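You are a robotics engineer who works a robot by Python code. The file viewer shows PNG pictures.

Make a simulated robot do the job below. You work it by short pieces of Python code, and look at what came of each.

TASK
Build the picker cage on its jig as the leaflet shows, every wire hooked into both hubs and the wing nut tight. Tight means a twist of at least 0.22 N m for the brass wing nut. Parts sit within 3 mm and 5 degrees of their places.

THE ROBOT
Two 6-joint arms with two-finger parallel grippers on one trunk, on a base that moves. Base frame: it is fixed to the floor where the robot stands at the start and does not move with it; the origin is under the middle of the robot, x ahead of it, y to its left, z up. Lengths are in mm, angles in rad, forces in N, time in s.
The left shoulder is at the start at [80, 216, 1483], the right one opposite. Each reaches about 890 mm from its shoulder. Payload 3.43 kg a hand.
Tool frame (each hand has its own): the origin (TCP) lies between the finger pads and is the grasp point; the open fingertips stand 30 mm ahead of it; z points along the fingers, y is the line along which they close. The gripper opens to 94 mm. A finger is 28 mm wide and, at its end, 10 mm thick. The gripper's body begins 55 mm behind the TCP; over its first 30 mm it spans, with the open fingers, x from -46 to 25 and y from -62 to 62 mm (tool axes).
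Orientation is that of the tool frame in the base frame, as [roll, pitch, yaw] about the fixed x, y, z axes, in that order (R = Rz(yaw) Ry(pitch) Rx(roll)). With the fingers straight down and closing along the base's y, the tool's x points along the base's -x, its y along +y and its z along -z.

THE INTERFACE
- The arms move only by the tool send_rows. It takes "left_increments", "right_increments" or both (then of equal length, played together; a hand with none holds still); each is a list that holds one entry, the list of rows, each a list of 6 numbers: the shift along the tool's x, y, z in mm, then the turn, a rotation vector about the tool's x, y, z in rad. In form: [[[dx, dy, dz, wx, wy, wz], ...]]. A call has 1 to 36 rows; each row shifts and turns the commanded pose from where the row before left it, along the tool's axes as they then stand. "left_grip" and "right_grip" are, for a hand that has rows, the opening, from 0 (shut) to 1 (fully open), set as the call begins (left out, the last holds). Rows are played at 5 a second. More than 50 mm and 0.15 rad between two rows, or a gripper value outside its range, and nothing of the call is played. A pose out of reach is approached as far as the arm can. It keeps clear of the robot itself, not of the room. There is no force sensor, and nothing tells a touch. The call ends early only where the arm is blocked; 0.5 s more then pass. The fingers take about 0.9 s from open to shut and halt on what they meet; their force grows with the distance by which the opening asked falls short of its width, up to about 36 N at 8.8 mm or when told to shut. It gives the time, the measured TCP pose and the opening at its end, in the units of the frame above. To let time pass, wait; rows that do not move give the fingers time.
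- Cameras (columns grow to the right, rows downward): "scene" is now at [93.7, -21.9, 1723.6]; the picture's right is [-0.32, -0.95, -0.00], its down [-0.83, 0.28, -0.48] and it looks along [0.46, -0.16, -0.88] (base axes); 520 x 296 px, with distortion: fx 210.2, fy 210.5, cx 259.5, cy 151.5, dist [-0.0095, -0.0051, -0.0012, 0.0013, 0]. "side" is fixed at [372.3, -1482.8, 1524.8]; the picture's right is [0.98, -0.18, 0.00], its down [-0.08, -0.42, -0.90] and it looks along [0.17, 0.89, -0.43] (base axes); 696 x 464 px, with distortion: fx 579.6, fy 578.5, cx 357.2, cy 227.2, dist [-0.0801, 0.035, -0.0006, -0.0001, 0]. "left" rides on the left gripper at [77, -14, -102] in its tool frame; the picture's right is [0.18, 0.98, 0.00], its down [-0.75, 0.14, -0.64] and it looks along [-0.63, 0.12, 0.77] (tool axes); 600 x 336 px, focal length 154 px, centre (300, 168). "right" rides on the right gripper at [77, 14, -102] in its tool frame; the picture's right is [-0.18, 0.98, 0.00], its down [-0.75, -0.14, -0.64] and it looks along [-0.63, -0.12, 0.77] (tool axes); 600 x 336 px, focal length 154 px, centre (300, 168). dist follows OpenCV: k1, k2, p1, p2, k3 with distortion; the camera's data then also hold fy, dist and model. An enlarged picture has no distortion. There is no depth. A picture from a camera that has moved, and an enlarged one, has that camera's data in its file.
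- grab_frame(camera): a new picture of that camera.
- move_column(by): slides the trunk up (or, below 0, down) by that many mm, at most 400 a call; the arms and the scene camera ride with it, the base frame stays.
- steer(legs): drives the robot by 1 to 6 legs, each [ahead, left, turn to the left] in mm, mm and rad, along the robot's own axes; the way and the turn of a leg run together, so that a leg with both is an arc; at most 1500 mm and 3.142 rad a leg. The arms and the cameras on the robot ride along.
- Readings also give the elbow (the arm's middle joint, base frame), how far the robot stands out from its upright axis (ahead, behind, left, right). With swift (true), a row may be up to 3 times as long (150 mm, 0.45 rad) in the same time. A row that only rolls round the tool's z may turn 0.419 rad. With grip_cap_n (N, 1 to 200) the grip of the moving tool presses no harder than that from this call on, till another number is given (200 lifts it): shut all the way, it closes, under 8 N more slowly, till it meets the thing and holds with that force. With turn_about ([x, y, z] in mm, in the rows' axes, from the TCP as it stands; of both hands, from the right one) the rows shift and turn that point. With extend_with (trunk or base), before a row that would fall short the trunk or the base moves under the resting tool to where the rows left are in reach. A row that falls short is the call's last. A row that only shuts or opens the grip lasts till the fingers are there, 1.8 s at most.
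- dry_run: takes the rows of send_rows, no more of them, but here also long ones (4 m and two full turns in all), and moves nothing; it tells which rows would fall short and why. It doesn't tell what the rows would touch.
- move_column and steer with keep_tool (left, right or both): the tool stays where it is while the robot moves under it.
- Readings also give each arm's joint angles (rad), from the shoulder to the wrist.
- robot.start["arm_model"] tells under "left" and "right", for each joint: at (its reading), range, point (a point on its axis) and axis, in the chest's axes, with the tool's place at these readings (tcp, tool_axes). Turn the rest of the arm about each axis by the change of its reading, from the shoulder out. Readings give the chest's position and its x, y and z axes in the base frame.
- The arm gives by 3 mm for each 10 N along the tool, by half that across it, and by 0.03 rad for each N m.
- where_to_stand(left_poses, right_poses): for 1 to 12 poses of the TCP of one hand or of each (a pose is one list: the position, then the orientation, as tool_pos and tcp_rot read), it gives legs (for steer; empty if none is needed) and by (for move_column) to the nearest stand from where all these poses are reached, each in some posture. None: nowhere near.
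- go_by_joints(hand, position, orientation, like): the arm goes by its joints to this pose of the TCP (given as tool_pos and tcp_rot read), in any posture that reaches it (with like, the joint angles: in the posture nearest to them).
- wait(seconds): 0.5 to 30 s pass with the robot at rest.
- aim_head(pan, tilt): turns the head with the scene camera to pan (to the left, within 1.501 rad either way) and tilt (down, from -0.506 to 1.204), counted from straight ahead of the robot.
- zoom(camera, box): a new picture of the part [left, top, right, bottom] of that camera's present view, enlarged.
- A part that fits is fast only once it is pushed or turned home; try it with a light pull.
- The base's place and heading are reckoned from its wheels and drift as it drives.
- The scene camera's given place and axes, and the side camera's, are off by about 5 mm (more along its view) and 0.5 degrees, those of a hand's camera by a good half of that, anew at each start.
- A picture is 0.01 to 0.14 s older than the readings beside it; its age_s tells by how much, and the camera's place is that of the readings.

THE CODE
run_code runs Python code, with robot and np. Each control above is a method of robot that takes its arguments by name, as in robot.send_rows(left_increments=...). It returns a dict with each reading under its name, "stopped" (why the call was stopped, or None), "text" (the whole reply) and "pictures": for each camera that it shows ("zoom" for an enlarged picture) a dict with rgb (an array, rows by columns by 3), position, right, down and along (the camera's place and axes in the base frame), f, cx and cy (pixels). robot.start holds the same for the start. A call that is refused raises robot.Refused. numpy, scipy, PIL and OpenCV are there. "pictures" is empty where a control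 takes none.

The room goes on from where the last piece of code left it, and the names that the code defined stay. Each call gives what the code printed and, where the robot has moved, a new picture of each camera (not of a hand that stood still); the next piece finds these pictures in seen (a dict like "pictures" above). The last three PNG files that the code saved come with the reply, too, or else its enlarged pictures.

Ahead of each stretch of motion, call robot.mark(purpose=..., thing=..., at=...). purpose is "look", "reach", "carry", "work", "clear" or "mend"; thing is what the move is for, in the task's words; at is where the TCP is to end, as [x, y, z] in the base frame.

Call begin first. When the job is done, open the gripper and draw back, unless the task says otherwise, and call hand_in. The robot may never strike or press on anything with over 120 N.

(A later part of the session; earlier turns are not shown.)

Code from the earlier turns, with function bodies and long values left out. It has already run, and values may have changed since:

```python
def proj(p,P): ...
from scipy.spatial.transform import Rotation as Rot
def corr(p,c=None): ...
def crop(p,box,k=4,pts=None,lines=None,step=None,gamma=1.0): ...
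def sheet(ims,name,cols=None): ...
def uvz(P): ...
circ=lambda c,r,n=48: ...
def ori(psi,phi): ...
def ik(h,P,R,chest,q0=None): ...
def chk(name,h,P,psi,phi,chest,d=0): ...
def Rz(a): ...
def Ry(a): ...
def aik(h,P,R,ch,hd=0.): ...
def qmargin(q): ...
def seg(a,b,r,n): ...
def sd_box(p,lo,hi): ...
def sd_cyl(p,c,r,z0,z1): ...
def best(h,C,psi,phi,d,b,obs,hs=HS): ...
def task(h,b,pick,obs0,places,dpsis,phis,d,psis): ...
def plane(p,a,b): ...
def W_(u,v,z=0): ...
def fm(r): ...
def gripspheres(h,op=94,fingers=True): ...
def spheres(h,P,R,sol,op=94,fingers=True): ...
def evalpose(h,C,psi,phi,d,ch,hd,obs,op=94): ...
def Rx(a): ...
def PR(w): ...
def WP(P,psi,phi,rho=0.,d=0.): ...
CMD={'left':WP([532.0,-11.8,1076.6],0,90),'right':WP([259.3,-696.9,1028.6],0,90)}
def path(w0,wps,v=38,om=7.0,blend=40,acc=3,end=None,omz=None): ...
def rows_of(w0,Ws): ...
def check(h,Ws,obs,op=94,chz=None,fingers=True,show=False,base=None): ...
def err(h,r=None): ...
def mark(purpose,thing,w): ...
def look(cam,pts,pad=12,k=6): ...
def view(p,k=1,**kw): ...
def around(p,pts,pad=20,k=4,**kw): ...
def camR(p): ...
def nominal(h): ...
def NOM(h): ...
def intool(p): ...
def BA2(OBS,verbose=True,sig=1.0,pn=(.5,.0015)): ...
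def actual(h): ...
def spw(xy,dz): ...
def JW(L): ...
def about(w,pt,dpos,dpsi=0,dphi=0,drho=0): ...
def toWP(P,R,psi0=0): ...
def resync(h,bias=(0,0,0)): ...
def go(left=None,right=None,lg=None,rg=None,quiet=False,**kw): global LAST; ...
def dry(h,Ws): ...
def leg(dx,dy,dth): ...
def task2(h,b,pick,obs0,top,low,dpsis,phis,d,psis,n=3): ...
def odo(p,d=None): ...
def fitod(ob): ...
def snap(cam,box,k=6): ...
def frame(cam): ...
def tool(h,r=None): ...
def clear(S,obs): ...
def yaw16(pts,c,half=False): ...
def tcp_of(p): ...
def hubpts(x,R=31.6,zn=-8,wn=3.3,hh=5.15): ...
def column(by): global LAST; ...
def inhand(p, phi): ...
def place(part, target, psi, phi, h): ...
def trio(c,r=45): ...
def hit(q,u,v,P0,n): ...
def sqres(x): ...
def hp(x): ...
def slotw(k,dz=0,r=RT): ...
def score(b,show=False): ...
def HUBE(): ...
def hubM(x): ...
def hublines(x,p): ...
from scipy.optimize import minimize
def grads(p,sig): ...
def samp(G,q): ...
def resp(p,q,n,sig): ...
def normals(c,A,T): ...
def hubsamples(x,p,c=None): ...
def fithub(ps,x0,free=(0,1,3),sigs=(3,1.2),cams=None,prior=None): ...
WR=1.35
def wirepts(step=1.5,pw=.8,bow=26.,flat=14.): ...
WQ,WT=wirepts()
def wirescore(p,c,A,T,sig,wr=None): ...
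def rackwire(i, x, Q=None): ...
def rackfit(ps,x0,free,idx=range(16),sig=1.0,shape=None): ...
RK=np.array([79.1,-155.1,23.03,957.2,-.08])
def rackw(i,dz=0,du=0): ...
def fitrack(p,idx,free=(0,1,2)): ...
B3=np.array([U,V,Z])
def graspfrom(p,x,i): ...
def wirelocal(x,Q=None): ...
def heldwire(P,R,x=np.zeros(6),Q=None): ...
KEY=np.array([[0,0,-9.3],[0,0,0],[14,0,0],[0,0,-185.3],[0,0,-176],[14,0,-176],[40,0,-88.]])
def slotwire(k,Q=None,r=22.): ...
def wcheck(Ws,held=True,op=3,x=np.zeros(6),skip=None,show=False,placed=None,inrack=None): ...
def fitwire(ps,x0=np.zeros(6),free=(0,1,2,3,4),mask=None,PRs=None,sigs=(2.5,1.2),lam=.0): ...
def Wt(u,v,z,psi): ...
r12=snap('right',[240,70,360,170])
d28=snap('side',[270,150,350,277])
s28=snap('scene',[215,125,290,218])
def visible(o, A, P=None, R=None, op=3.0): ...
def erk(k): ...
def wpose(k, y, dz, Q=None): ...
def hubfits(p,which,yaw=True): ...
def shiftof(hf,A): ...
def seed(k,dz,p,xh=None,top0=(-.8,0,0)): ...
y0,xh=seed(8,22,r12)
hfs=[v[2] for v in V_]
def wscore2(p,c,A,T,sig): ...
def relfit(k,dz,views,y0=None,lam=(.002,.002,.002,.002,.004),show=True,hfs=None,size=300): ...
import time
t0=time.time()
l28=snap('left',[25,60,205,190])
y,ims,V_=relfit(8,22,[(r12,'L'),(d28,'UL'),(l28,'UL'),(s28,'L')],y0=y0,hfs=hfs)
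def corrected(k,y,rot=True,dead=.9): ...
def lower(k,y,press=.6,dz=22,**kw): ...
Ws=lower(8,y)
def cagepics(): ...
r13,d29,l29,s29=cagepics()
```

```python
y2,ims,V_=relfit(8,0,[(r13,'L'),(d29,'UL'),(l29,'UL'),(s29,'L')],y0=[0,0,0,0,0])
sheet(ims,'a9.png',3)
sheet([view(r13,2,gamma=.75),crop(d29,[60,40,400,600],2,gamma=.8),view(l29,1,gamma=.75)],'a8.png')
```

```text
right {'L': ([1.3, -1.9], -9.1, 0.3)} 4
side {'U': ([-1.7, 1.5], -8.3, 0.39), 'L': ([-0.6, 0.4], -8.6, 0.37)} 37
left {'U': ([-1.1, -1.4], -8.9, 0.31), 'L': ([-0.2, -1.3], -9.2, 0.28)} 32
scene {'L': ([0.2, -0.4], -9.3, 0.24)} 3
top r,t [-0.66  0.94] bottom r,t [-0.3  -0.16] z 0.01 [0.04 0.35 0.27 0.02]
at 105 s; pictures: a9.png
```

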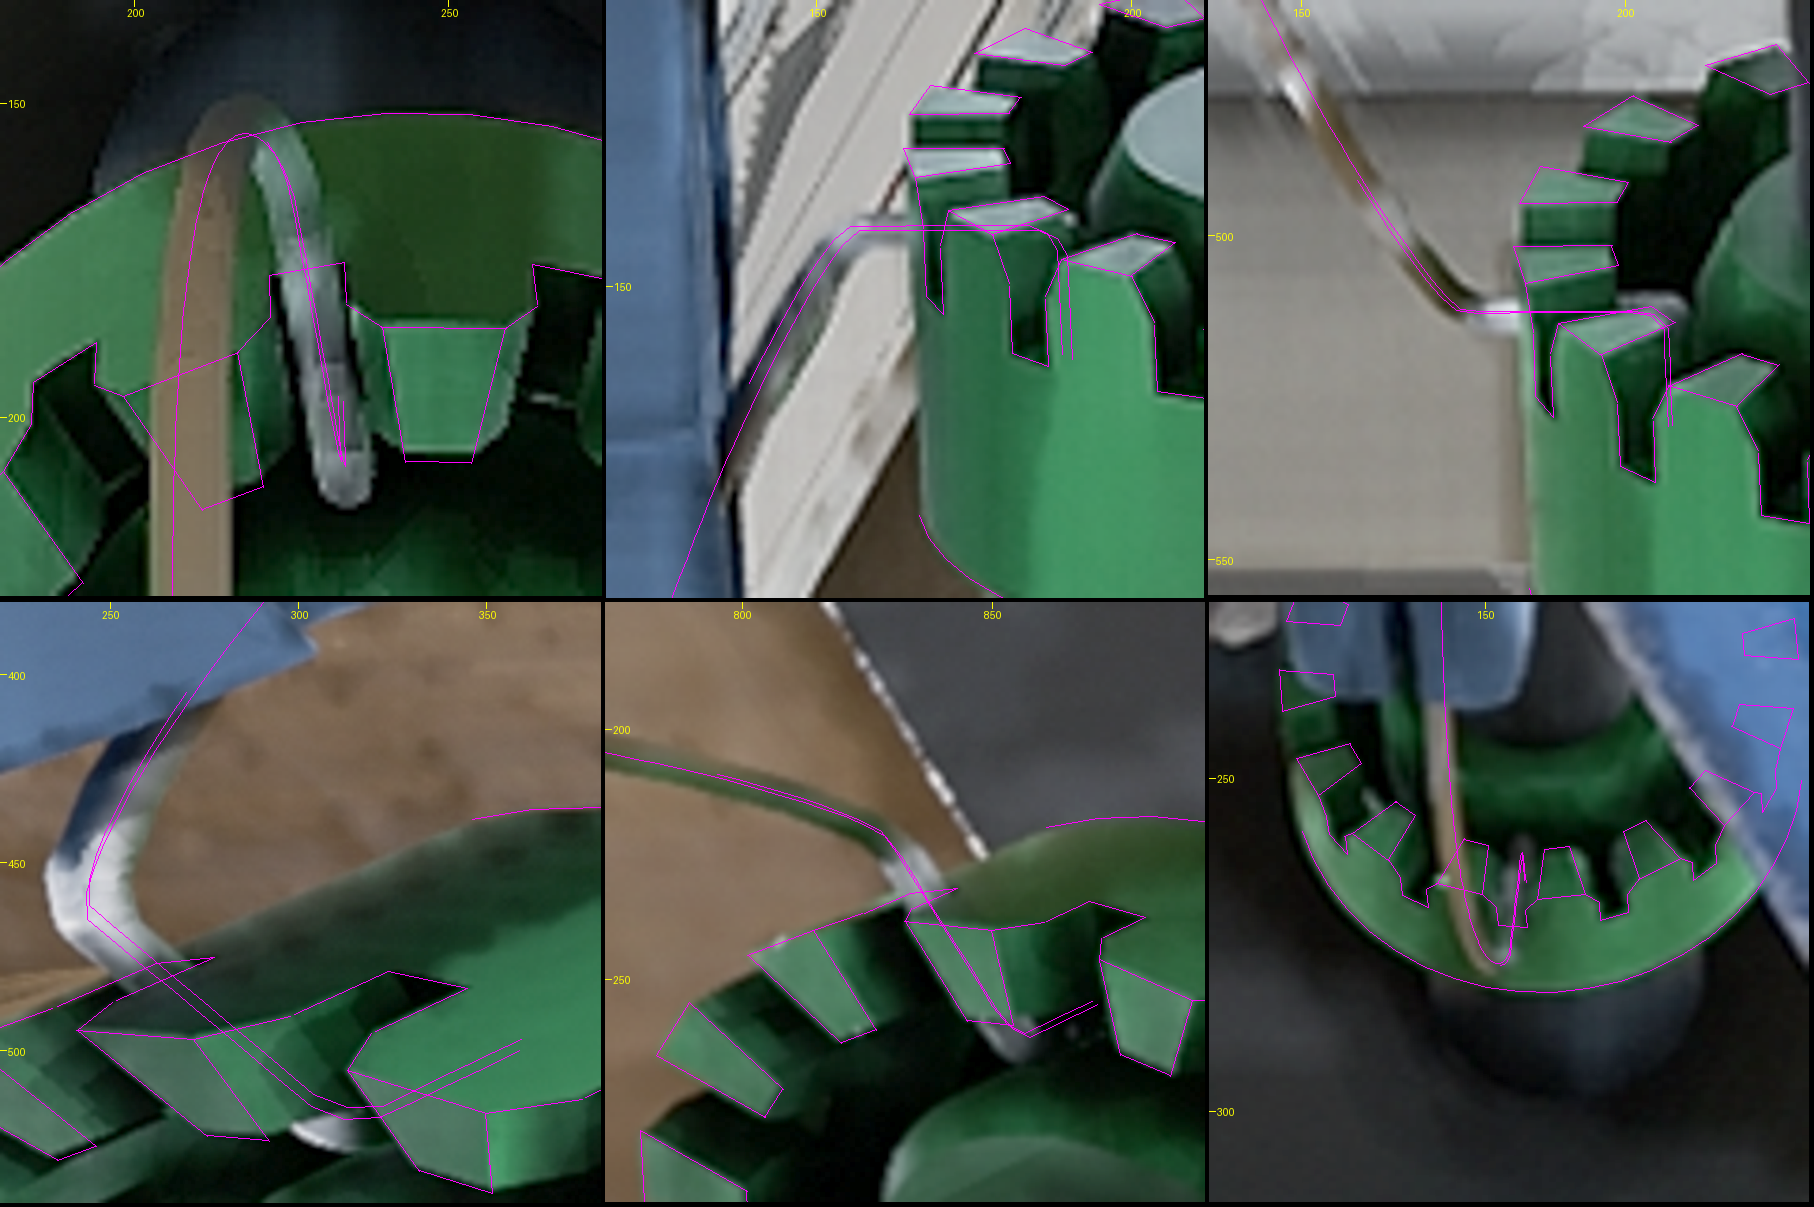

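```python
from scipy.optimize import least_squares
def segd(p,a,b):
    d=b-a;t=np.clip((p-a)@d/(d@d),0,1);return np.linalg.norm(p-a-t[...,None]*d,axis=-1)
def box2(p,lo,hi):
    q=np.maximum(np.array(lo)-p,p-np.array(hi));return np.linalg.norm(np.maximum(q,0),axis=-1)+np.minimum(q.max(-1),0)
def obsd(p,placed,inrack):
    D=[np.linalg.norm(p,axis=-1)-32,box2(p,[68,-532],[115,-128]),box2(p,[-175,137],[15,560])-8]
    for k in placed:
        e=np.array([np.cos(np.radians(22.5*k)),np.sin(np.radians(22.5*k))]);D.append(segd(p,e*20,e*62)-1.4)
    if inrack: D.append(box2(p,[38,RK[1]-RK[2]*max(inrack)-1.4],[80,RK[1]-RK[2]*min(inrack)+1.4]))
    return np.min(D,axis=0)
def psik(k): return -9+22.5*(k-8) if k>=2 else 171+22.5*k
def polar(thd,r): return np.array([r*np.cos(np.radians(thd)),r*np.sin(np.radians(thd))])
FOOT=np.array([[39,0],[26,0],[14,12],[14,-12],[0,12],[0,-12],[-14,12],[-14,-12.]])
def plan2(a,b,init,placed,inrack,N=26,cl=22,lam=3.2,foot=FOOT,d0=None,d1=None):
    # a,b: (u,v,heading in table frame); d0,d1: wanted directions at the ends
    I=np.array([a]+init+[b],float);s=np.r_[0,np.cumsum(np.linalg.norm(np.diff(I[:,:2],axis=0),axis=1))];t=np.linspace(0,s[-1],N+1)
    X0=np.array([np.interp(t,s,I[:,j]) for j in range(2)]+[np.linspace(a[2],b[2],N+1)]).T
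    def dist(Xs):
        c,s_=np.cos(np.radians(Xs[:,2:3])),np.sin(np.radians(Xs[:,2:3]));p=np.stack([Xs[:,:1]+c*foot[:,0]-s_*foot[:,1],Xs[:,1:2]+s_*foot[:,0]+c*foot[:,1]],-1);return obsd(p,placed,inrack)
    de=dist(np.array([a,b],float)).min(1)
    def res(x):
        Xs=np.vstack([a,x.reshape(-1,3),b]);Y=Xs*[1,1,lam];d=np.diff(Y,axis=0);L=np.r_[0,np.cumsum(np.linalg.norm(d[:,:2],axis=1))]
        need=np.minimum(cl,np.minimum(de[0]+.35*L,de[1]+.35*(L[-1]-L)))
        r=[d.ravel(),3.*np.diff(d,axis=0).ravel(),6*np.maximum(need[:,None]-dist(Xs),0).ravel()]
        for dd,dv in ((d0,d[0]),(d1,d[-1])):
            if dd is not None: r.append(4*np.array([dv[0]*dd[1]-dv[1]*dd[0],.5*dv[2],min(0,dv[:2]@dd-4)]))
        return np.concatenate(r)
    so=least_squares(res,X0[1:-1].ravel(),max_nfev=60);return np.vstack([a,so.x.reshape(-1,3),b])
def toW(Xs,zs): return [WP(W_(u,v,z),h-9,90) for (u,v,h),z in zip(Xs,zs)]
def frac(Xs):
    L=np.r_[0,np.cumsum(np.linalg.norm(np.diff(Xs[:,:2],axis=0),axis=1))];return L
sm=lambda t:np.clip(t,0,1)**2*(3-2*np.clip(t,0,1))
def tab(w): t=uvz(w[:3]);return np.array([t[0],t[1],w[3]+9])
def carry(w0,k,placed,inrack,wh=None,v=34,om=7.5):
    wh=slotw(k,22) if wh is None else wh.copy();wh[3]=psik(k)+(wh[3]-psik(k)+180)%360-180
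    nb=sum((k+d)%16 in placed for d in(-1,1));ra=(20,28,45)[nb];e=polar(22.5*k,1)
    a=tab(w0)+[-14,0,0];b=tab(wh)+np.r_[e*ra,0]
    if 2<=k<=8: init=[[*polar(t,135),0] for t in np.arange(225,22.5*k+10,-30)]
    else: init=[[*polar(t,100),0] for t in np.arange(280,22.5*(k if k>2 else k+16)-10,30)]
    Xs=plan2(a,b,init,placed,inrack,d0=np.array([-1.,0]),d1=-e);L=frac(Xs)
    zs=w0[2]+27+(wh[2]-w0[2]-27)*sm(L/max(L[-1]-25,1)*.8+.2)
    zs=zs-(zs[0]-w0[2]-27)*(1-L/L[-1])
    w1=w0.copy();w1[2]+=21;w1b=w0.copy();w1b[2]+=14
    A=np.array([w0+[0,0,5,0,0,0],w1b]);rest=path(w1b,[w1]+toW(Xs,zs)+[wh],v=v,om=om,blend=[4]+[30]*len(Xs),acc=3,end=4)
    return np.vstack([A,rest])
def back(w0,k,wp,placed,inrack,v=40,om=8):
    # empty hand: out and up from the wire, then above the wires to the next one in the rack
    e=polar(22.5*k,1);a=tab(w0)+np.r_[e*20,0];b=tab(wp)
    init=[[*polar(t,110),0] for t in (np.arange(22.5*k+25,250,30) if 2<=k<=8 else [])]
    return a,b,init
t0=time.time()
for i,k,pl in ((1,2,[8]),(6,7,[8,2,3,4,5,6]),(7,1,[2,3,4,5,6,7,8]),(15,9,[q for q in range(16) if q!=9])):
    ir=list(range(i+1,16));Ws=carry(rackw(i),k,pl,ir);o=wcheck(Ws,placed=pl,inrack=ir)
    print(i,k,len(Ws),[(int(uvz(w[:3])[0]),int(uvz(w[:3])[1]),int(w[2]),int(w[3]),c[0]) for w,c in zip(Ws,o)]);check('right',Ws,['sp1'],op=3,fingers=False)
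print(time.time()-t0)
```

```text
1 2 24 [(41, -178, 953, -9, -11.4), (41, -178, 962, -9, -2.4), (36, -178, 971, -9, 6.2), (16, -174, 976, -11, 17.9), (-5, -159, 980, -19, 35.9), (-23, -141, 983, -26, 56.3), (-38, -121, 987, -33, 75.2), (-53, -101, 991, -41, 64.1), (-66, -80, 996, -48, 54.4), (-77, -59, 1000, -55, 43.2), (-87, -39, 1004, -63, 35.0), (-95, -18, 1007, -70, 30.9), (-99, 1, 1011, -78, 28.3), (-97, 21, 1014, -85, 30.0), (-90, 39, 1017, -92, 34.8), (-76, 55, 1020, -100, 33.2), (-56, 68, 1023, -107, 32.7), (-33, 79, 1025, -114, 27.6), (-7, 85, 1028, -122, 22.4), (19, 86, 1029, -129, 21.1), (44, 76, 1030, -136, 18.2), (56, 61, 1030, -142, 13.0), (48, 48, 1030, -143, 4.4), (42, 42, 1030, -144, 4.5)]
right 24 rows; clearance 32 to sp1 at row 10; joint margin 0.04 at row 22; max dq 0.19 end q [-0.33  0.69  0.    0.95  0.   -1.64  2.96]
6 7 18 [(40, -293, 953, -9, -11.4), (40, -293, 962, -9, -2.4), (36, -293, 971, -9, 6.5), (15, -287, 976, -9, 18.3), (-4, -261, 982, -11, 38.5), (-21, -232, 988, -13, 56.1), (-36, -203, 994, -15, 72.7), (-51, -173, 1001, -17, 88.9), (-65, -143, 1007, -19, 104.6), (-79, -113, 1014, -20, 84.7), (-92, -83, 1019, -22, 69.8), (-105, -52, 1024, -24, 57.2), (-116, -20, 1027, -26, 41.8), (-121, 12, 1030, -28, 32.9), (-103, 39, 1030, -31, 29.0), (-79, 32, 1030, -31, 15.5), (-63, 26, 1030, -31, 4.5), (-55, 23, 1030, -31, 4.5)]
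right 18 rows; clearance 47 to rack at row 0; joint margin 0.08 at row 12; max dq 0.12 end q [-0.41  0.39  0.    1.45 -0.   -1.85  1.08]
7 1 33 [(40, -316, 953, -9, -11.4), (40, -316, 962, -9, -2.4), (36, -316, 971, -9, 6.4), (24, -313, 975, -5, 12.5), (20, -303, 977, 1, 16.1), (17, -291, 979, 9, 19.9), (16, -279, 981, 16, 23.9), (14, -265, 983, 24, 28.1), (14, -251, 986, 31, 32.6), (13, -237, 989, 38, 36.2), (13, -223, 991, 46, 36.8), (14, -208, 994, 53, 37.3), (14, -194, 997, 61, 37.9), (16, -180, 1000, 68, 38.5), (17, -165, 1003, 75, 39.0), (20, -151, 1006, 83, 38.1), (23, -137, 1009, 90, 34.6), (28, -124, 1012, 98, 31.0), (34, -110, 1014, 105, 29.2), (42, -97, 1017, 113, 35.0), (51, -85, 1020, 120, 29.2), (60, -73, 1022, 127, 24.5), (70, -61, 1024, 135, 21.9), (78, -48, 1026, 142, 21.1), (85, -35, 1027, 150, 21.1), (89, -22, 1028, 157, 21.4), (92, -8, 1029, 164, 21.7), (92, 5, 1030, 172, 22.0), (90, 17, 1030, 179, 22.1), (87, 28, 1030, 187, 20.2), (79, 32, 1030, 192, 15.4), (63, 26, 1030, 193, 4.4), (55, 23, 1030, 193, 4.5)]
right 33 rows; clearance 47 to rack at row 0; joint margin 0.03 at row 31; max dq 0.15 end q [-0.29  0.69  0.    0.95 -0.   -1.64 -2.97]
15 9 21 [(40, -500, 953, -9, -11.4), (40, -500, 962, -9, -2.4), (35, -500, 971, -9, 6.5), (17, -492, 976, -8, 16.9), (3, -462, 980, -6, 30.6), (-7, -431, 985, -5, 42.5), (-17, -399, 990, -3, 53.7), (-27, -367, 995, -2, 64.5), (-36, -335, 1000, 0, 75.2), (-45, -304, 1005, 0, 85.8), (-54, -272, 1010, 2, 96.2), (-63, -240, 1015, 3, 106.4), (-72, -208, 1019, 5, 115.9), (-80, -176, 1023, 6, 117.8), (-88, -143, 1026, 8, 88.3), (-96, -111, 1028, 9, 63.2), (-101, -78, 1030, 11, 39.8), (-100, -45, 1030, 13, 28.3), (-79, -32, 1030, 13, 15.3), (-63, -26, 1030, 13, 4.5), (-55, -23, 1030, 13, 4.5)]
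right 21 rows; clearance 47 to rack at row 0; joint margin 0.05 at row 15; max dq 0.13 end q [-0.33  0.32  0.    1.57 -0.   -1.89  0.22]
3.9184281826019287
at 105 s; pictures: none, as the robot has not moved
```

```python
RU=38
def obsd(p,placed,inrack):
    D=[np.linalg.norm(p,axis=-1)-32,box2(p,[68,-532],[115,-128]),box2(p,[-175,137],[15,560])-8]
    for k in placed:
        e=np.array([np.cos(np.radians(22.5*k)),np.sin(np.radians(22.5*k))]);D.append(segd(p,e*20,e*62)-1.4)
    if inrack: D.append(box2(p,[RU,RK[1]-RK[2]*max(inrack)-1.4],[80,RK[1]-RK[2]*min(inrack)+1.4]))
    return np.min(D,axis=0)
def carry(w0,k,placed,inrack,wh=None,v=34,om=7.8):
    global RU;RU=38
    wh=slotw(k,22) if wh is None else wh.copy();wh[3]=psik(k)+(wh[3]-psik(k)+180)%360-180
    nb=sum((k+d)%16 in placed for d in(-1,1));ra=(20,28,45)[nb];e=polar(22.5*k,1)
    a=tab(w0)+[-14,0,0];b=tab(wh)+np.r_[e*ra,0]
    if 2<=k<=8: init=[[*polar(t,135),0] for t in np.arange(225,22.5*k+10,-30)]
    else: init=[[*polar(t,100),0] for t in np.arange(280,22.5*(k if k>2 else k+16)-10,30)]
    Xs=plan2(a,b,init,placed,inrack,d0=np.array([-1.,0]),d1=-e);L=frac(Xs)
    f=sm(L/max(L[-1]-25,1)*.8+.2);f=(f-f[0])/(1-f[0]);zs=w0[2]+31+(wh[2]-w0[2]-31)*f
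    A=np.array([w0+[0,0,d,0,0,0] for d in (5,13,21)]);rest=path(A[-1],[w0+[0,0,28,0,0,0]]+toW(Xs,zs)+[wh],v=v,om=om,blend=[4]+[30]*len(Xs),acc=4,end=4)
    return np.vstack([A,rest])
def back(w0,k,wp,placed,inrack,v=42,om=8.2):
    global RU;RU=60
    e=polar(22.5*k,1);a=tab(w0)+np.r_[e*20,0];b=tab(wp)+[-10,0,0]
    if 2<=k<=8: init=[[*polar(t,110),0] for t in np.arange(22.5*k+25,250,30)]
    else: init=[[*polar(t,100),0] for t in np.arange(22.5*(k if k>2 else k+16)-20,280,-30)]
    Xs=plan2(a,b,init,placed,inrack,foot=FOOT[2:]*[1,1.5],d0=e,cl=20);L=frac(Xs);t=L/L[-1]
    zs=(w0[2]+14)*(1-t)+(wp[2]+14)*t+40*t*(1-t)
    return path(w0,toW(Xs,zs)+[wp],v=v,om=om,blend=30,acc=4,end=4)
def summ(Ws,held,op,**kw):
    o=wcheck(Ws,held=held,op=op,**kw);print(len(Ws),'rows, clearances',[c[0] for c in o]);check('right',Ws,['sp1'],op=op,fingers=False)
OP=9;PLACED=[8];INRACK=list(range(1,16))
wp=rackw(1,35);Ws=back(CMD['right'],8,wp,PLACED,INRACK);summ(Ws,False,OP)
mark('clear','wire',Ws[2]);go(right=[CMD['right']],rg=OP)
r14,d30,l30,s30=cagepics()
sheet([view(r14,2,gamma=.75),crop(d30,[60,40,400,600],2,gamma=.8),view(l30,1,gamma=.75)],'a10.png')
```

```text
10 rows, clearances [2.1, 19.6, 31.5, 39.8, 44.7, 65.7, 52.5, 29.8, 14.2, 6.1]
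right 10 rows; clearance 44 to sp1 at row 0; joint margin 0.10 at row 2; max dq 0.09 end q [ 0.05  0.38  0.    1.33 -0.   -1.71  0.23]
right t 106.2 cmd [ 444.2  -115.41 1009.29   -9.     90.      0.  ] err [ 0.72 -0.33 -0.69] [ 0.09 -0.01  0.11] grip 8.7 q [-0.38  0.33  0.    1.49  0.   -1.81  0.65] chest [-73.1, -138.3, 1504.8]
at 106 s; pictures: scene, right, side
```

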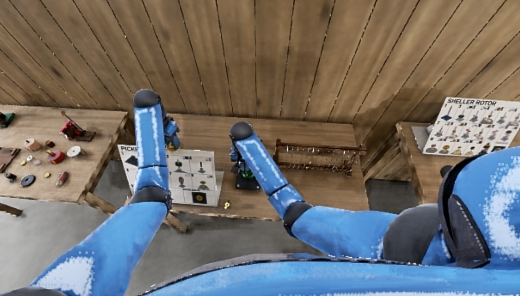

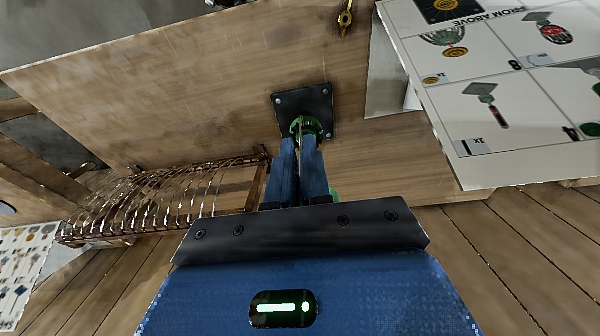

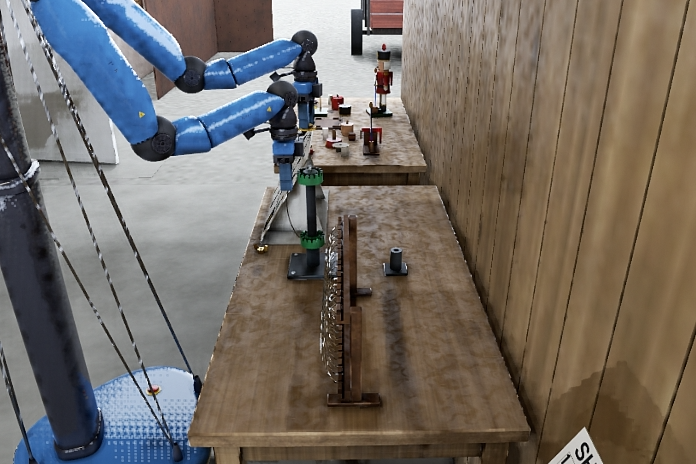

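View /workdir/runs/start0/a10.png

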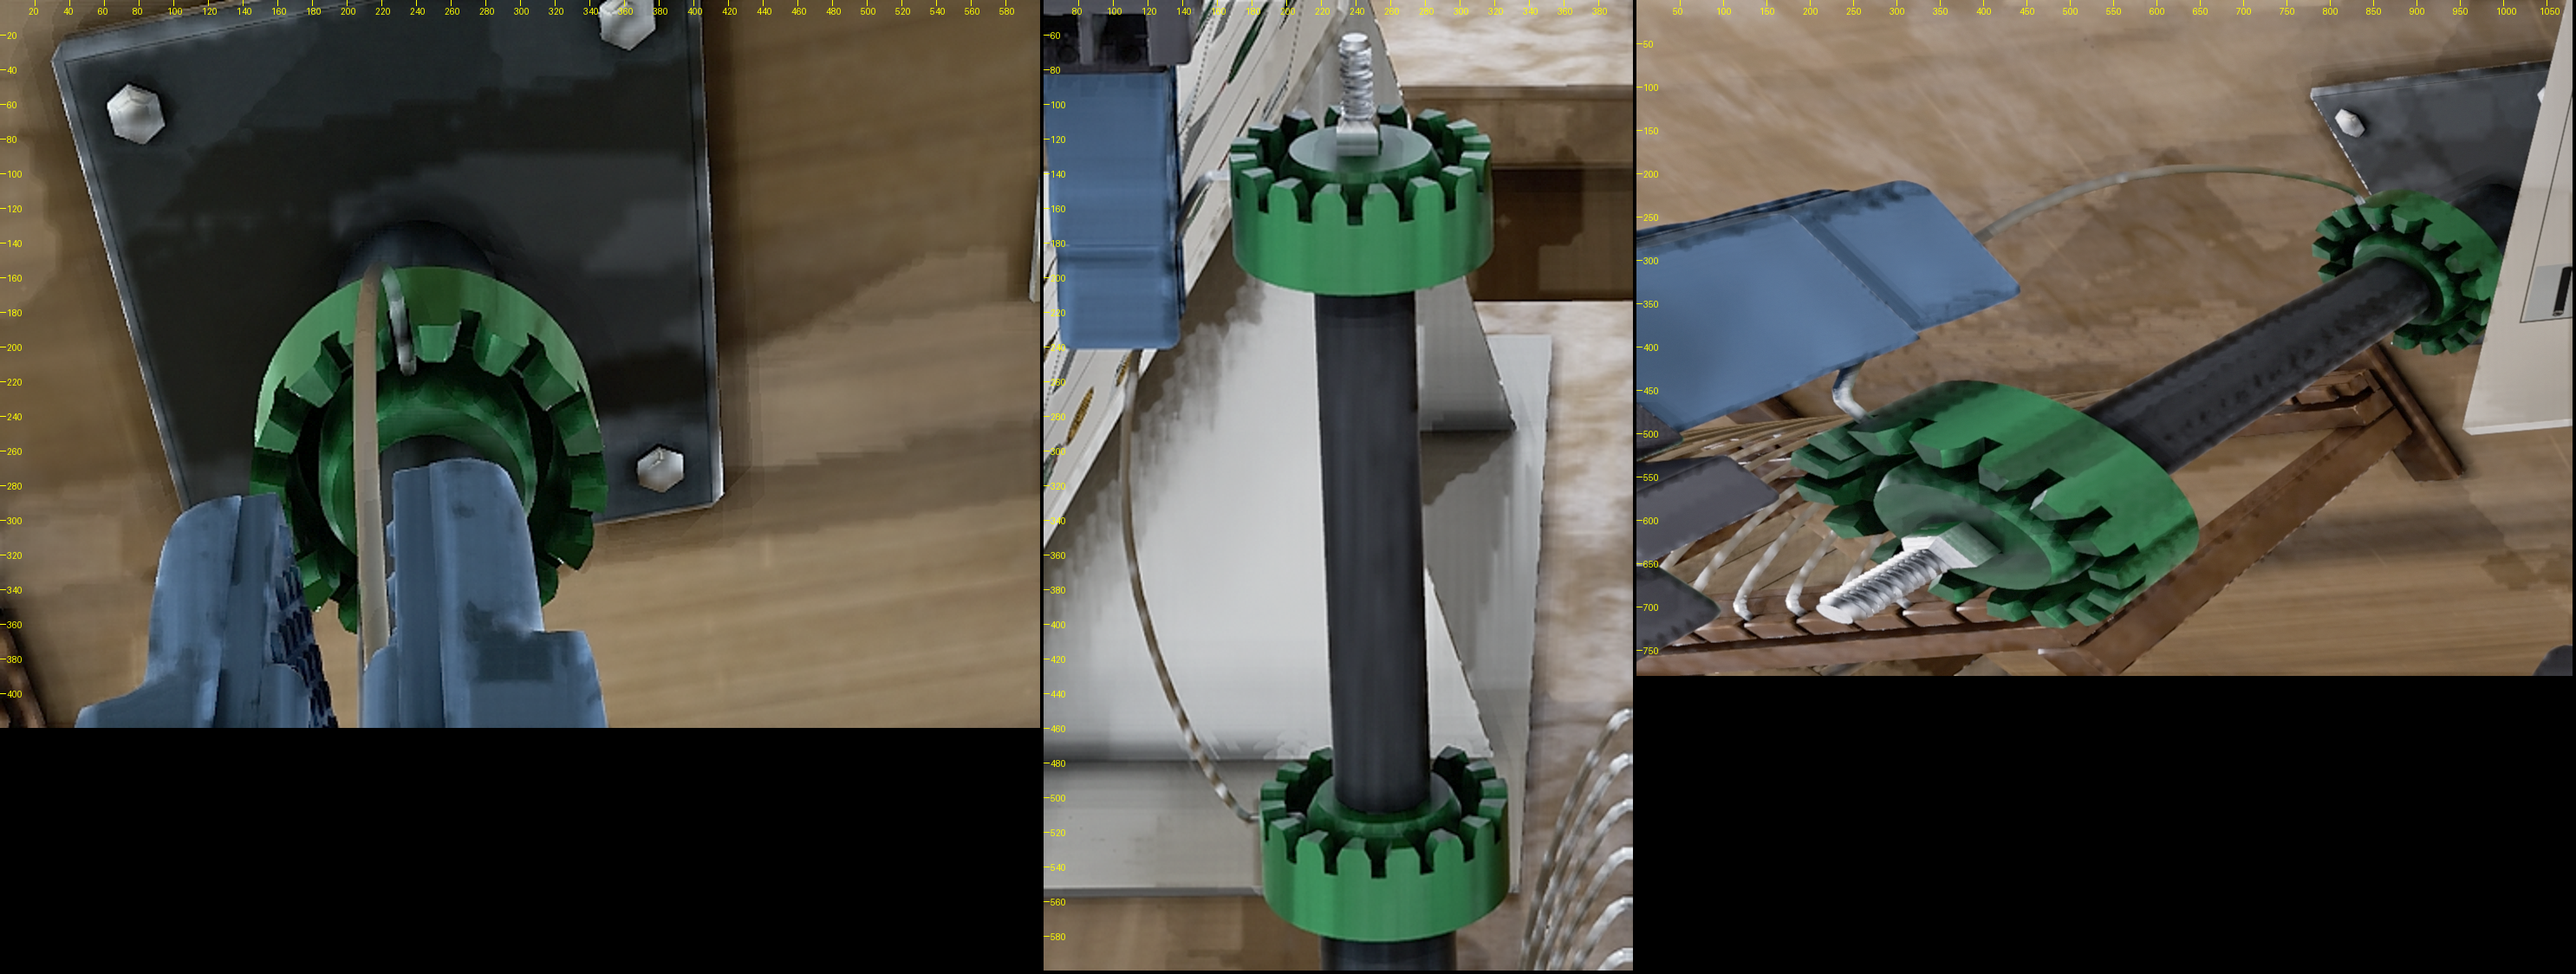

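```python
print([(np.round(tab(w),1).tolist(),round(w[2],1)) for w in [CMD['right']]+list(Ws)])
```

```text
[([-59.8, -1.4, 0.0], np.float64(1009.3)), ([-67.9, -1.4, 0.0], np.float64(1014.9)), ([-85.3, -2.0, 0.2], np.float64(1023.6)), ([-95.3, -25.9, 1.1], np.float64(1024.5)), ([-74.6, -59.2, 1.1], np.float64(1023.6)), ([-49.2, -89.2, 0.8], np.float64(1020.5)), ([-23.1, -118.4, 0.5], np.float64(1015.2)), ([2.9, -147.1, 0.2], np.float64(1007.7)), ([22.2, -168.4, 0.0], np.float64(1000.8)), ([35.2, -177.7, -0.1], np.float64(991.1)), ([41.1, -178.1, -0.1], np.float64(983.2))]
at 106 s; pictures: none, as the robot has not moved
```

```python
mark('reach','wire',rackw(1));go(right=Ws)
def atrack(i):
    p=snap('right',[200,70,360,200]);idx=[j for j in range(i,min(i+4,16))];x,s_=fitrack(p,idx,free=(0,1));wg=graspfrom(p,x,i)
    x1,s1=fitrack(p,[i],free=(0,1))
    print('rack fit',x.round(2),round(s_,2),'own',x1.round(2),round(s1,2),'grasp vs model (u,v,z)',(B3@(wg[:3]-rackw(i)[:3])).round(2))
    return p,x,x1,wg,around(p,rackwire(i,RK)[0][30:],70,2,lines=[rackwire(j,RK)[0]+x@B3 for j in idx])
p,x,x1,wg,im=atrack(1);d31=snap('side',[270,150,350,277]);l31=snap('left',[25,60,205,190]);s31=snap('scene',[222,130,275,200])
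sheet([im,crop(d31,[60,40,400,600],1.6,gamma=.8),view(s31,2,gamma=.8)],'a11.png')
print(actual('right'),hubfits(d31,'UL'),hubfits(l31,'UL'))
```

```text
right t 108.5 cmd [ 516.2  -305.65  983.2    -9.1    90.      0.  ] err [-0.66  0.18  1.5 ] [ 0.09 -0.01  0.15] grip 8.7 q [ 0.05  0.37  0.    1.35  0.   -1.72  0.22] chest [-73.1, -138.3, 1504.9]
rack fit [ 0.69 -1.45  0.  ] 0.3 own [ 1.14 -1.59  0.  ] 0.27 grasp vs model (u,v,z) [ 1.92  0.83 -0.63]
(array([-0.66,  0.18,  1.5 ,  0.09, -0.01,  0.15]), array([-1.57, -2.05,  0.63,  0.15,  0.01,  0.07])) {'U': (array([ 502.82, -122.9 , 1024.8 ,   -9.02,    0.  ,    0.  ]), array([-0.67,  0.44,  0.  ]), np.float64(0.2790849630259392)), 'L': (array([ 503.26, -123.22,  848.8 ,   -8.82,    0.  ,    0.  ]), array([-0.23,  0.12,  0.  ]), np.float64(0.3668684453315036))} {'U': (array([ 503.43, -124.9 , 1024.8 ,   -8.81,    0.  ,    0.  ]), array([-0.06, -1.56,  0.  ]), np.float64(0.3003375591401945)), 'L': (array([ 503.67, -124.8 ,  848.8 ,   -8.97,    0.  ,    0.  ]), array([ 0.18, -1.46,  0.  ]), np.float64(0.2764876184955442))}
at 109 s; pictures: scene, right, side, a11.png
```

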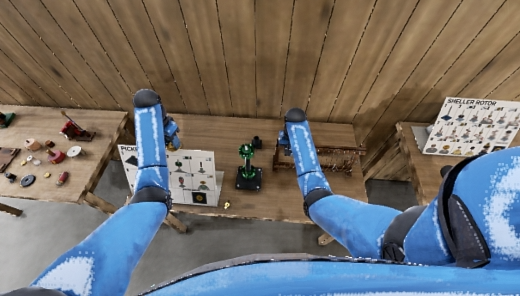

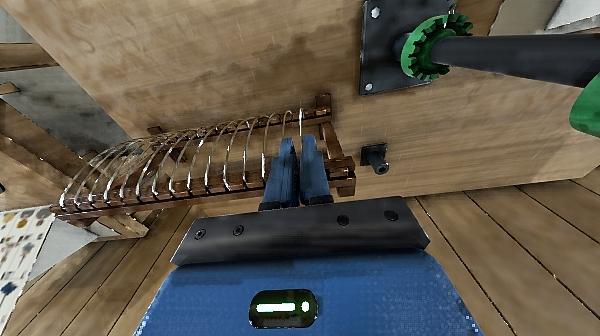

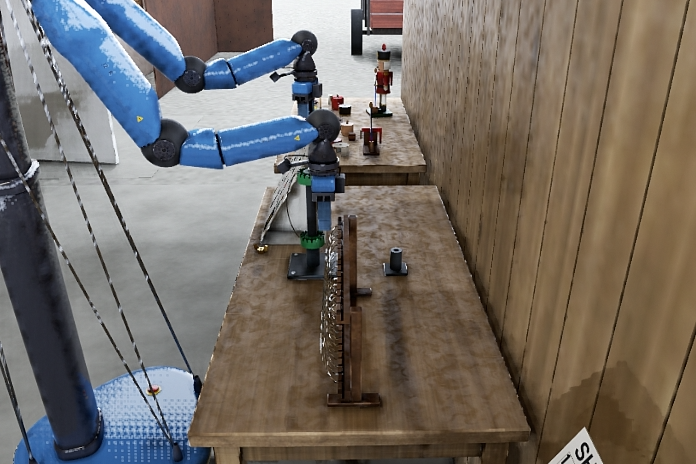

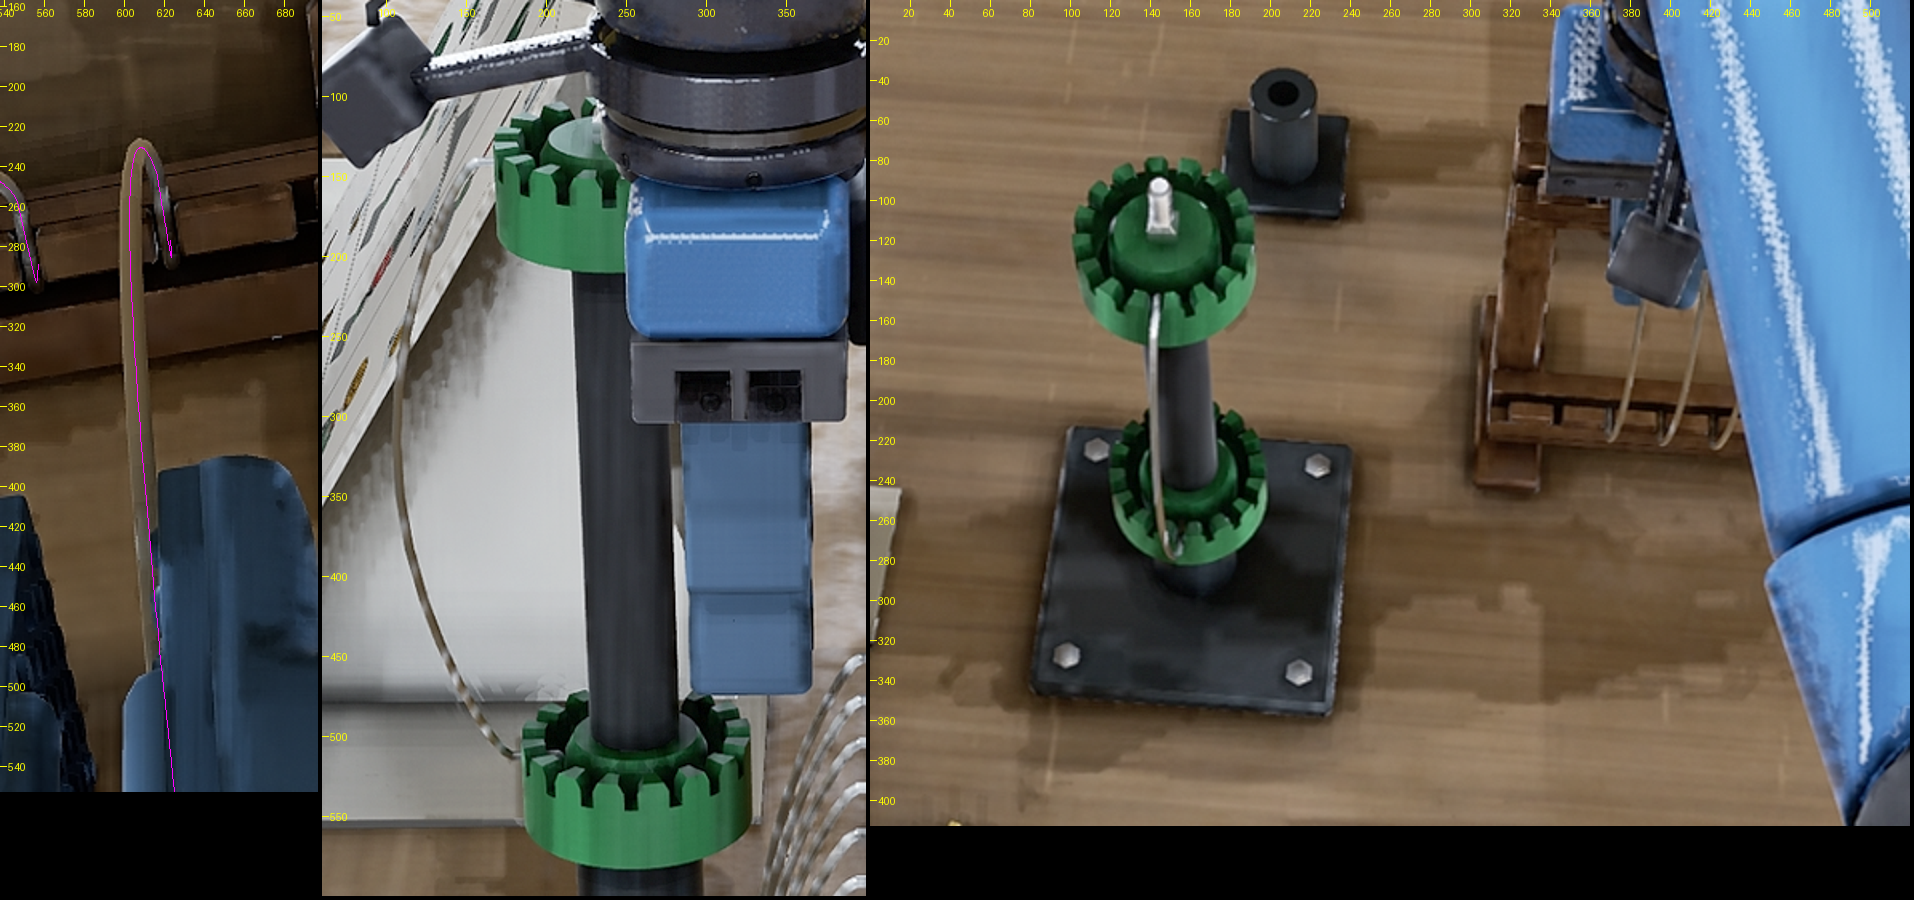

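```python
def grasp(i,wg):
    d=B3@(wg[:3]-rackw(i)[:3]);d=np.array([.3+np.clip(d[0]-1.8,-.6,.6),d[1],0]);w=rackw(i);w[:3]+=d@B3
    w0=CMD['right'];Ws=[]
    for f_,g_ in ((.6,.12),(1,.38),(1,.66),(1,.89),(1,1)):
        q=w0+(w-w0)*f_;q[2]=w0[2]+(w[2]-w0[2])*g_;Ws.append(q)
    mark('reach','wire',w);go(right=Ws,quiet=True);r=go(right=[w],rg=0,quiet=True);print('grip',r['right_grip_width'],'t',r['time'])
    if not .7<r['right_grip_width']<3.2: raise RuntimeError('no wire?')
def bring(i,k,bias=(0,0,0)):
    global INRACK
    INRACK=list(range(i+1,16));wh=slotw(k,22,60);wh[:3]+=np.array(bias)
    Ws=carry(CMD['right'],k,PLACED,INRACK,wh);o=wcheck(Ws);print(len(Ws),'rows',[c[0] for c in o]);check('right',Ws,['sp1'],op=3,fingers=False)
    assert min(c[0] for c in o[3:])>3
    mark('carry','wire',wh-[0,0,22,0,0,0]);go(right=Ws)
grasp(1,wg)
bring(1,2,(0,-.7,0))
pics=cagepics()
sheet([view(pics[0],2,gamma=.75),crop(pics[1],[60,40,400,600],1.6,gamma=.8),view(pics[3],2,gamma=.75),view(pics[2],1,gamma=.75)],'a12.png',3)
```

```text
grip 1.3 t 110.5
25 rows [-11.4, -3.4, 1.2, 3.6, 16.5, 28.2, 47.3, 69.0, 68.0, 57.0, 47.5, 37.1, 32.2, 29.3, 29.9, 34.2, 33.3, 32.1, 28.6, 22.9, 21.3, 17.8, 12.1, 4.5, 4.5]
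right 25 rows; clearance 33 to sp1 at row 11; joint margin 0.04 at row 23; max dq 0.19 end q [-0.33  0.69  0.    0.96  0.   -1.65  2.96]
right t 116.0 cmd [ 552.03  -88.78 1030.9  -144.     90.      0.  ] err [-0.19  0.54  1.1 ] [-0.27  0.02 -0.05] grip 1.3 q [-0.33  0.68  0.    0.97 -0.   -1.66  2.96] chest [-72.1, -138.0, 1504.1]
at 116 s; pictures: scene, right, side
```

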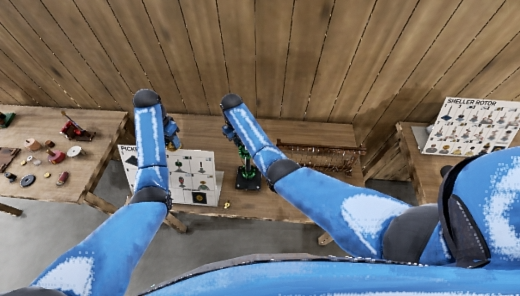

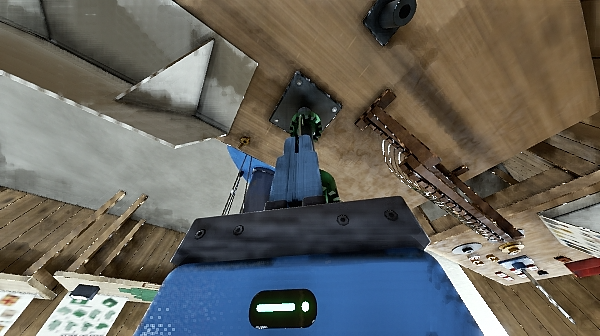

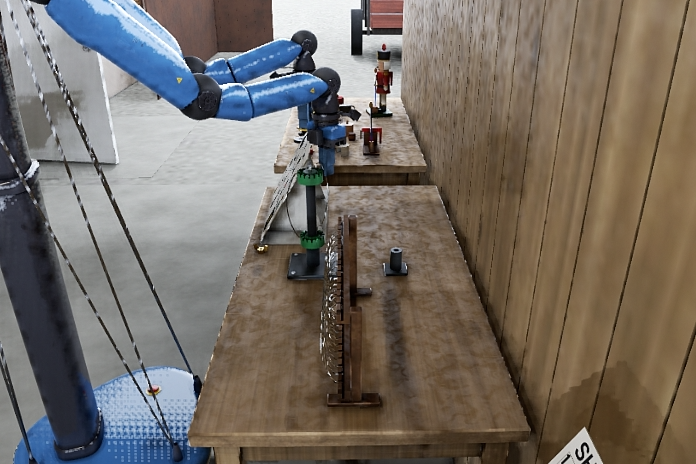

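```python
NPIC=[12]
def nm(): NPIC[0]+=1;return 'a%d.png'%NPIC[0]
def measure(k,pics,dz=22,which=('L','UL','UL','L'),size=300):
    y0,xh=seed(k,dz,pics[0],top0=(-.5,0,0));y0[0]-=1;y0[4]=-.7
    y,ims,V_=relfit(k,dz,[(p,w) for p,w in zip(pics,which) if w],y0=y0,size=size);sheet(ims,nm(),3);return y
y=measure(2,pics)
```

```text
in hand [-0.5   0.    0.   -1.15 -0.39  0.  ] 0.35 bottom [-2.54  1.26  1.28] top by cam pose [1.   0.43 1.24] top by cmd [ 0.65 -0.76  0.55] hub [-0.3 -0.3  0. ] -9.2
right {'L': ([-0.3, -0.3], -9.2, 0.3)} 16
side {'U': ([-0.7, 0.9], -8.7, 0.37), 'L': ([-0.2, 0.1], -8.9, 0.37)} 63
left {'U': ([0.1, -1.3], -8.8, 0.32), 'L': ([0.3, -1.3], -9.0, 0.28)} 54
scene {'L': ([0.6, -0.5], -8.9, 0.32)} 27
top r,t [-1.26  0.62] bottom r,t [-1.72  1.9 ] z -1.29 [0.26 0.54 0.58 0.17]
at 116 s; pictures: a13.png
```

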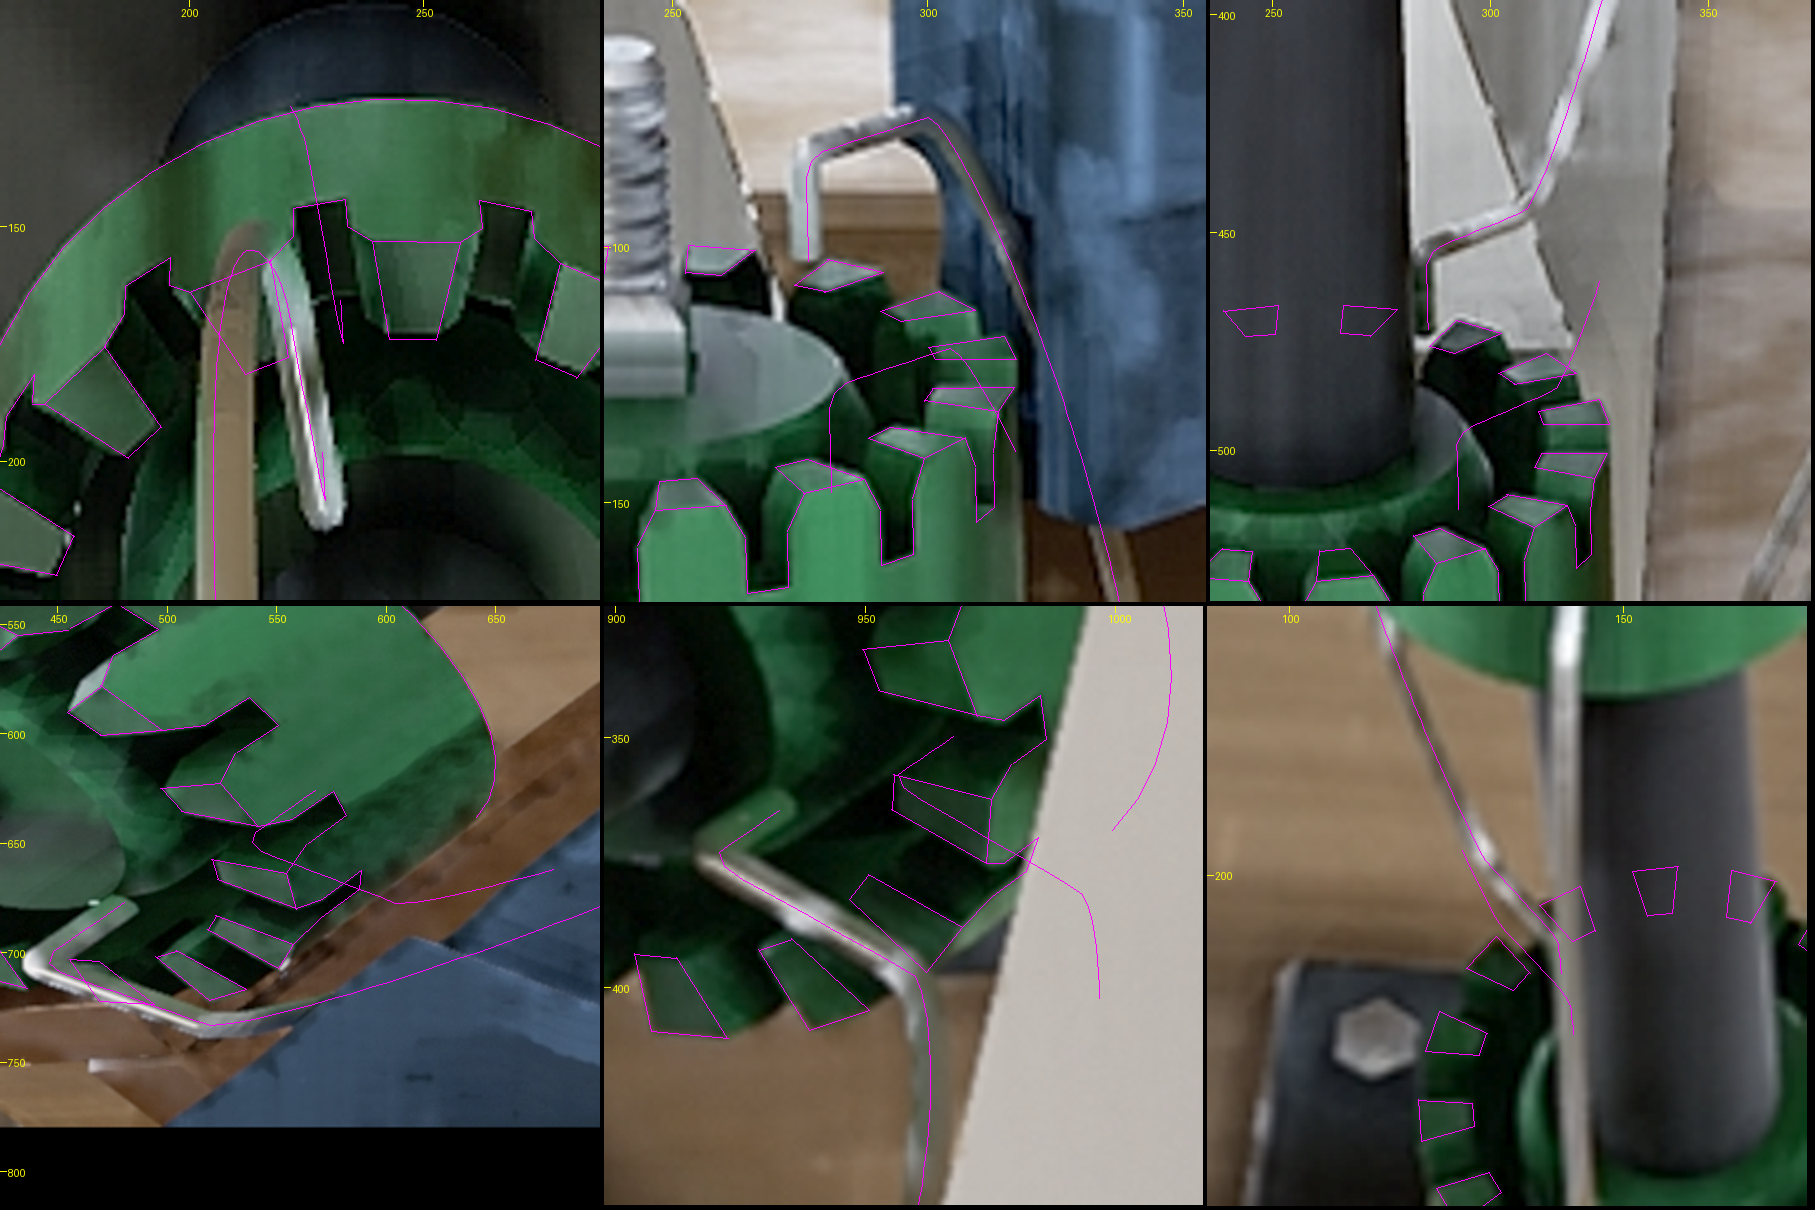

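```python
def mkwire(F,B,shape,H=9.3,n=None):
    # hook, flat, bow (blend of sine and parabola), flat, hook
    t=np.linspace(0,1,2001);z=-176*t;bow=F+(B-F)*(shape*np.sin(np.pi*t)+(1-shape)*4*t*(1-t))
    arc=np.c_[bow,0*t,z];s=np.r_[0,np.cumsum(np.linalg.norm(np.diff(arc,axis=0),axis=1))];u=np.linspace(0,s[-1],123);arc=np.array([np.interp(u,s,arc[:,j]) for j in range(3)]).T
    hk=np.c_[np.zeros(7),np.zeros(7),np.linspace(-H,-.7,7)];fl=np.c_[np.linspace(.7,F-1.2,9),np.zeros(9),np.zeros(9)]
    Q=np.vstack([hk,fl,arc,fl[::-1]+[0,0,-176],hk[::-1]+[0,0,-176]]);T=np.vstack([np.tile([0,0,1.],(7,1)),np.tile([1.,0,0],(9,1)),np.gradient(arc,axis=0),np.tile([-1.,0,0],(9,1)),np.tile([0,0,-1.],(7,1))]);return Q,T/np.linalg.norm(T,axis=1)[:,None]
WQ0,WT0=WQ.copy(),WT.copy()
sets=[(8,22,[r12,d28,l28],np.array([.76,-1.08,.62,-1.79,-.99]),WP([443.74,-113.88,1030.9],-9,90)),(2,22,list(pics[:3]),y.copy(),CMD['right'].copy())]
prep=[]
for k,dz,ps,y_,w in sets:
    o=[]
    for p,wh in zip(ps,('L','UL','UL')):
        hf=hubfits(p,wh);c=corr(p);WQ,WT=mkwire(14.5,40,0);A,T=wpose(k,y_,dz);m=visible(c['position'],A,*PR(w));q=proj(c,A);m&=(q>4).all(1)&(q[:,0]<p['rgb'].shape[1]-5)&(q[:,1]<p['rgb'].shape[0]-5)
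        vv=A-c['position'];m&=np.linalg.norm(np.cross(T,vv/np.linalg.norm(vv,axis=1)[:,None]),axis=1)>.3
        if p['cam']=='right': m&=WQ[:,2]<-120
        wt=np.where((WQ[:,2]>-20)|(WQ[:,2]<-156),2.,.6);o.append((p,c,hf,m,wt))
    prep.append(o)
def f(v):
    global WQ,WT
    WQ,WT=mkwire(*v[:3]);s_=0
    for j,(k,dz,ps,y_,w) in enumerate(sets):
        A,T=wpose(k,v[3+5*j:8+5*j],dz)
        for p,c,hf,m,wt in prep[j]: s_+=(wscore2(p,c,(A+shiftof(hf,A))[m],T[m],1.1)*wt[m]).sum()/50
    return -s_
v=np.r_[15,40.5,0,sets[0][3]-[.3,0,.3,0,0],sets[1][3]-[.5,0,.5,0,0]];print(f(v))
for it in range(3):
    so=minimize(f,v,method='Powell',options=dict(direc=np.diag([.3,.3,.1]+[.25]*10),xtol=.02,ftol=1e-4,maxfev=1500)) if 0 else minimize(f,v,method='Nelder-Mead',options=dict(initial_simplex=np.vstack([v,v+np.diag([.5,.5,.2]+[.3]*10)]),maxfev=1200,adaptive=True));v=so.x;print(so.fun,v.round(2))
f(v);ims=[]
for j,(k,dz,ps,y_,w) in enumerate(sets):
    A,T=wpose(k,v[3+5*j:8+5*j],dz)
    for p,c,hf,m,wt in prep[j]:
        Aw=A+shiftof(hf,A)
        for e in ([WQ[:,2]<-160] if p['cam']=='right' else [WQ[:,2]>-15,WQ[:,2]<-160]):
            q=proj(c,Aw[e]);ce=(q.min(0)+q.max(0))/2;hw=np.ptp(q,axis=0).max()/2+10;ims.append(crop(p,[ce[0]-hw,ce[1]-hw,ce[0]+hw,ce[1]+hw],200/hw,lines=[Aw],gamma=.75,step=50))
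sheet(ims,nm(),5)
```

```text
-3.14892857113634
-3.4922839424962806 [15.26 39.83 -0.4   0.63 -0.94  0.34 -1.73 -1.04 -1.27  0.62 -1.98  1.96
 -1.32]
-3.4922841367118322 [15.26 39.83 -0.4   0.63 -0.94  0.34 -1.73 -1.04 -1.27  0.62 -1.99  1.96
 -1.32]
-3.4922841367118322 [15.26 39.83 -0.4   0.63 -0.94  0.34 -1.73 -1.04 -1.27  0.62 -1.99  1.96
 -1.32]
at 116 s; pictures: none, as the robot has not moved
```

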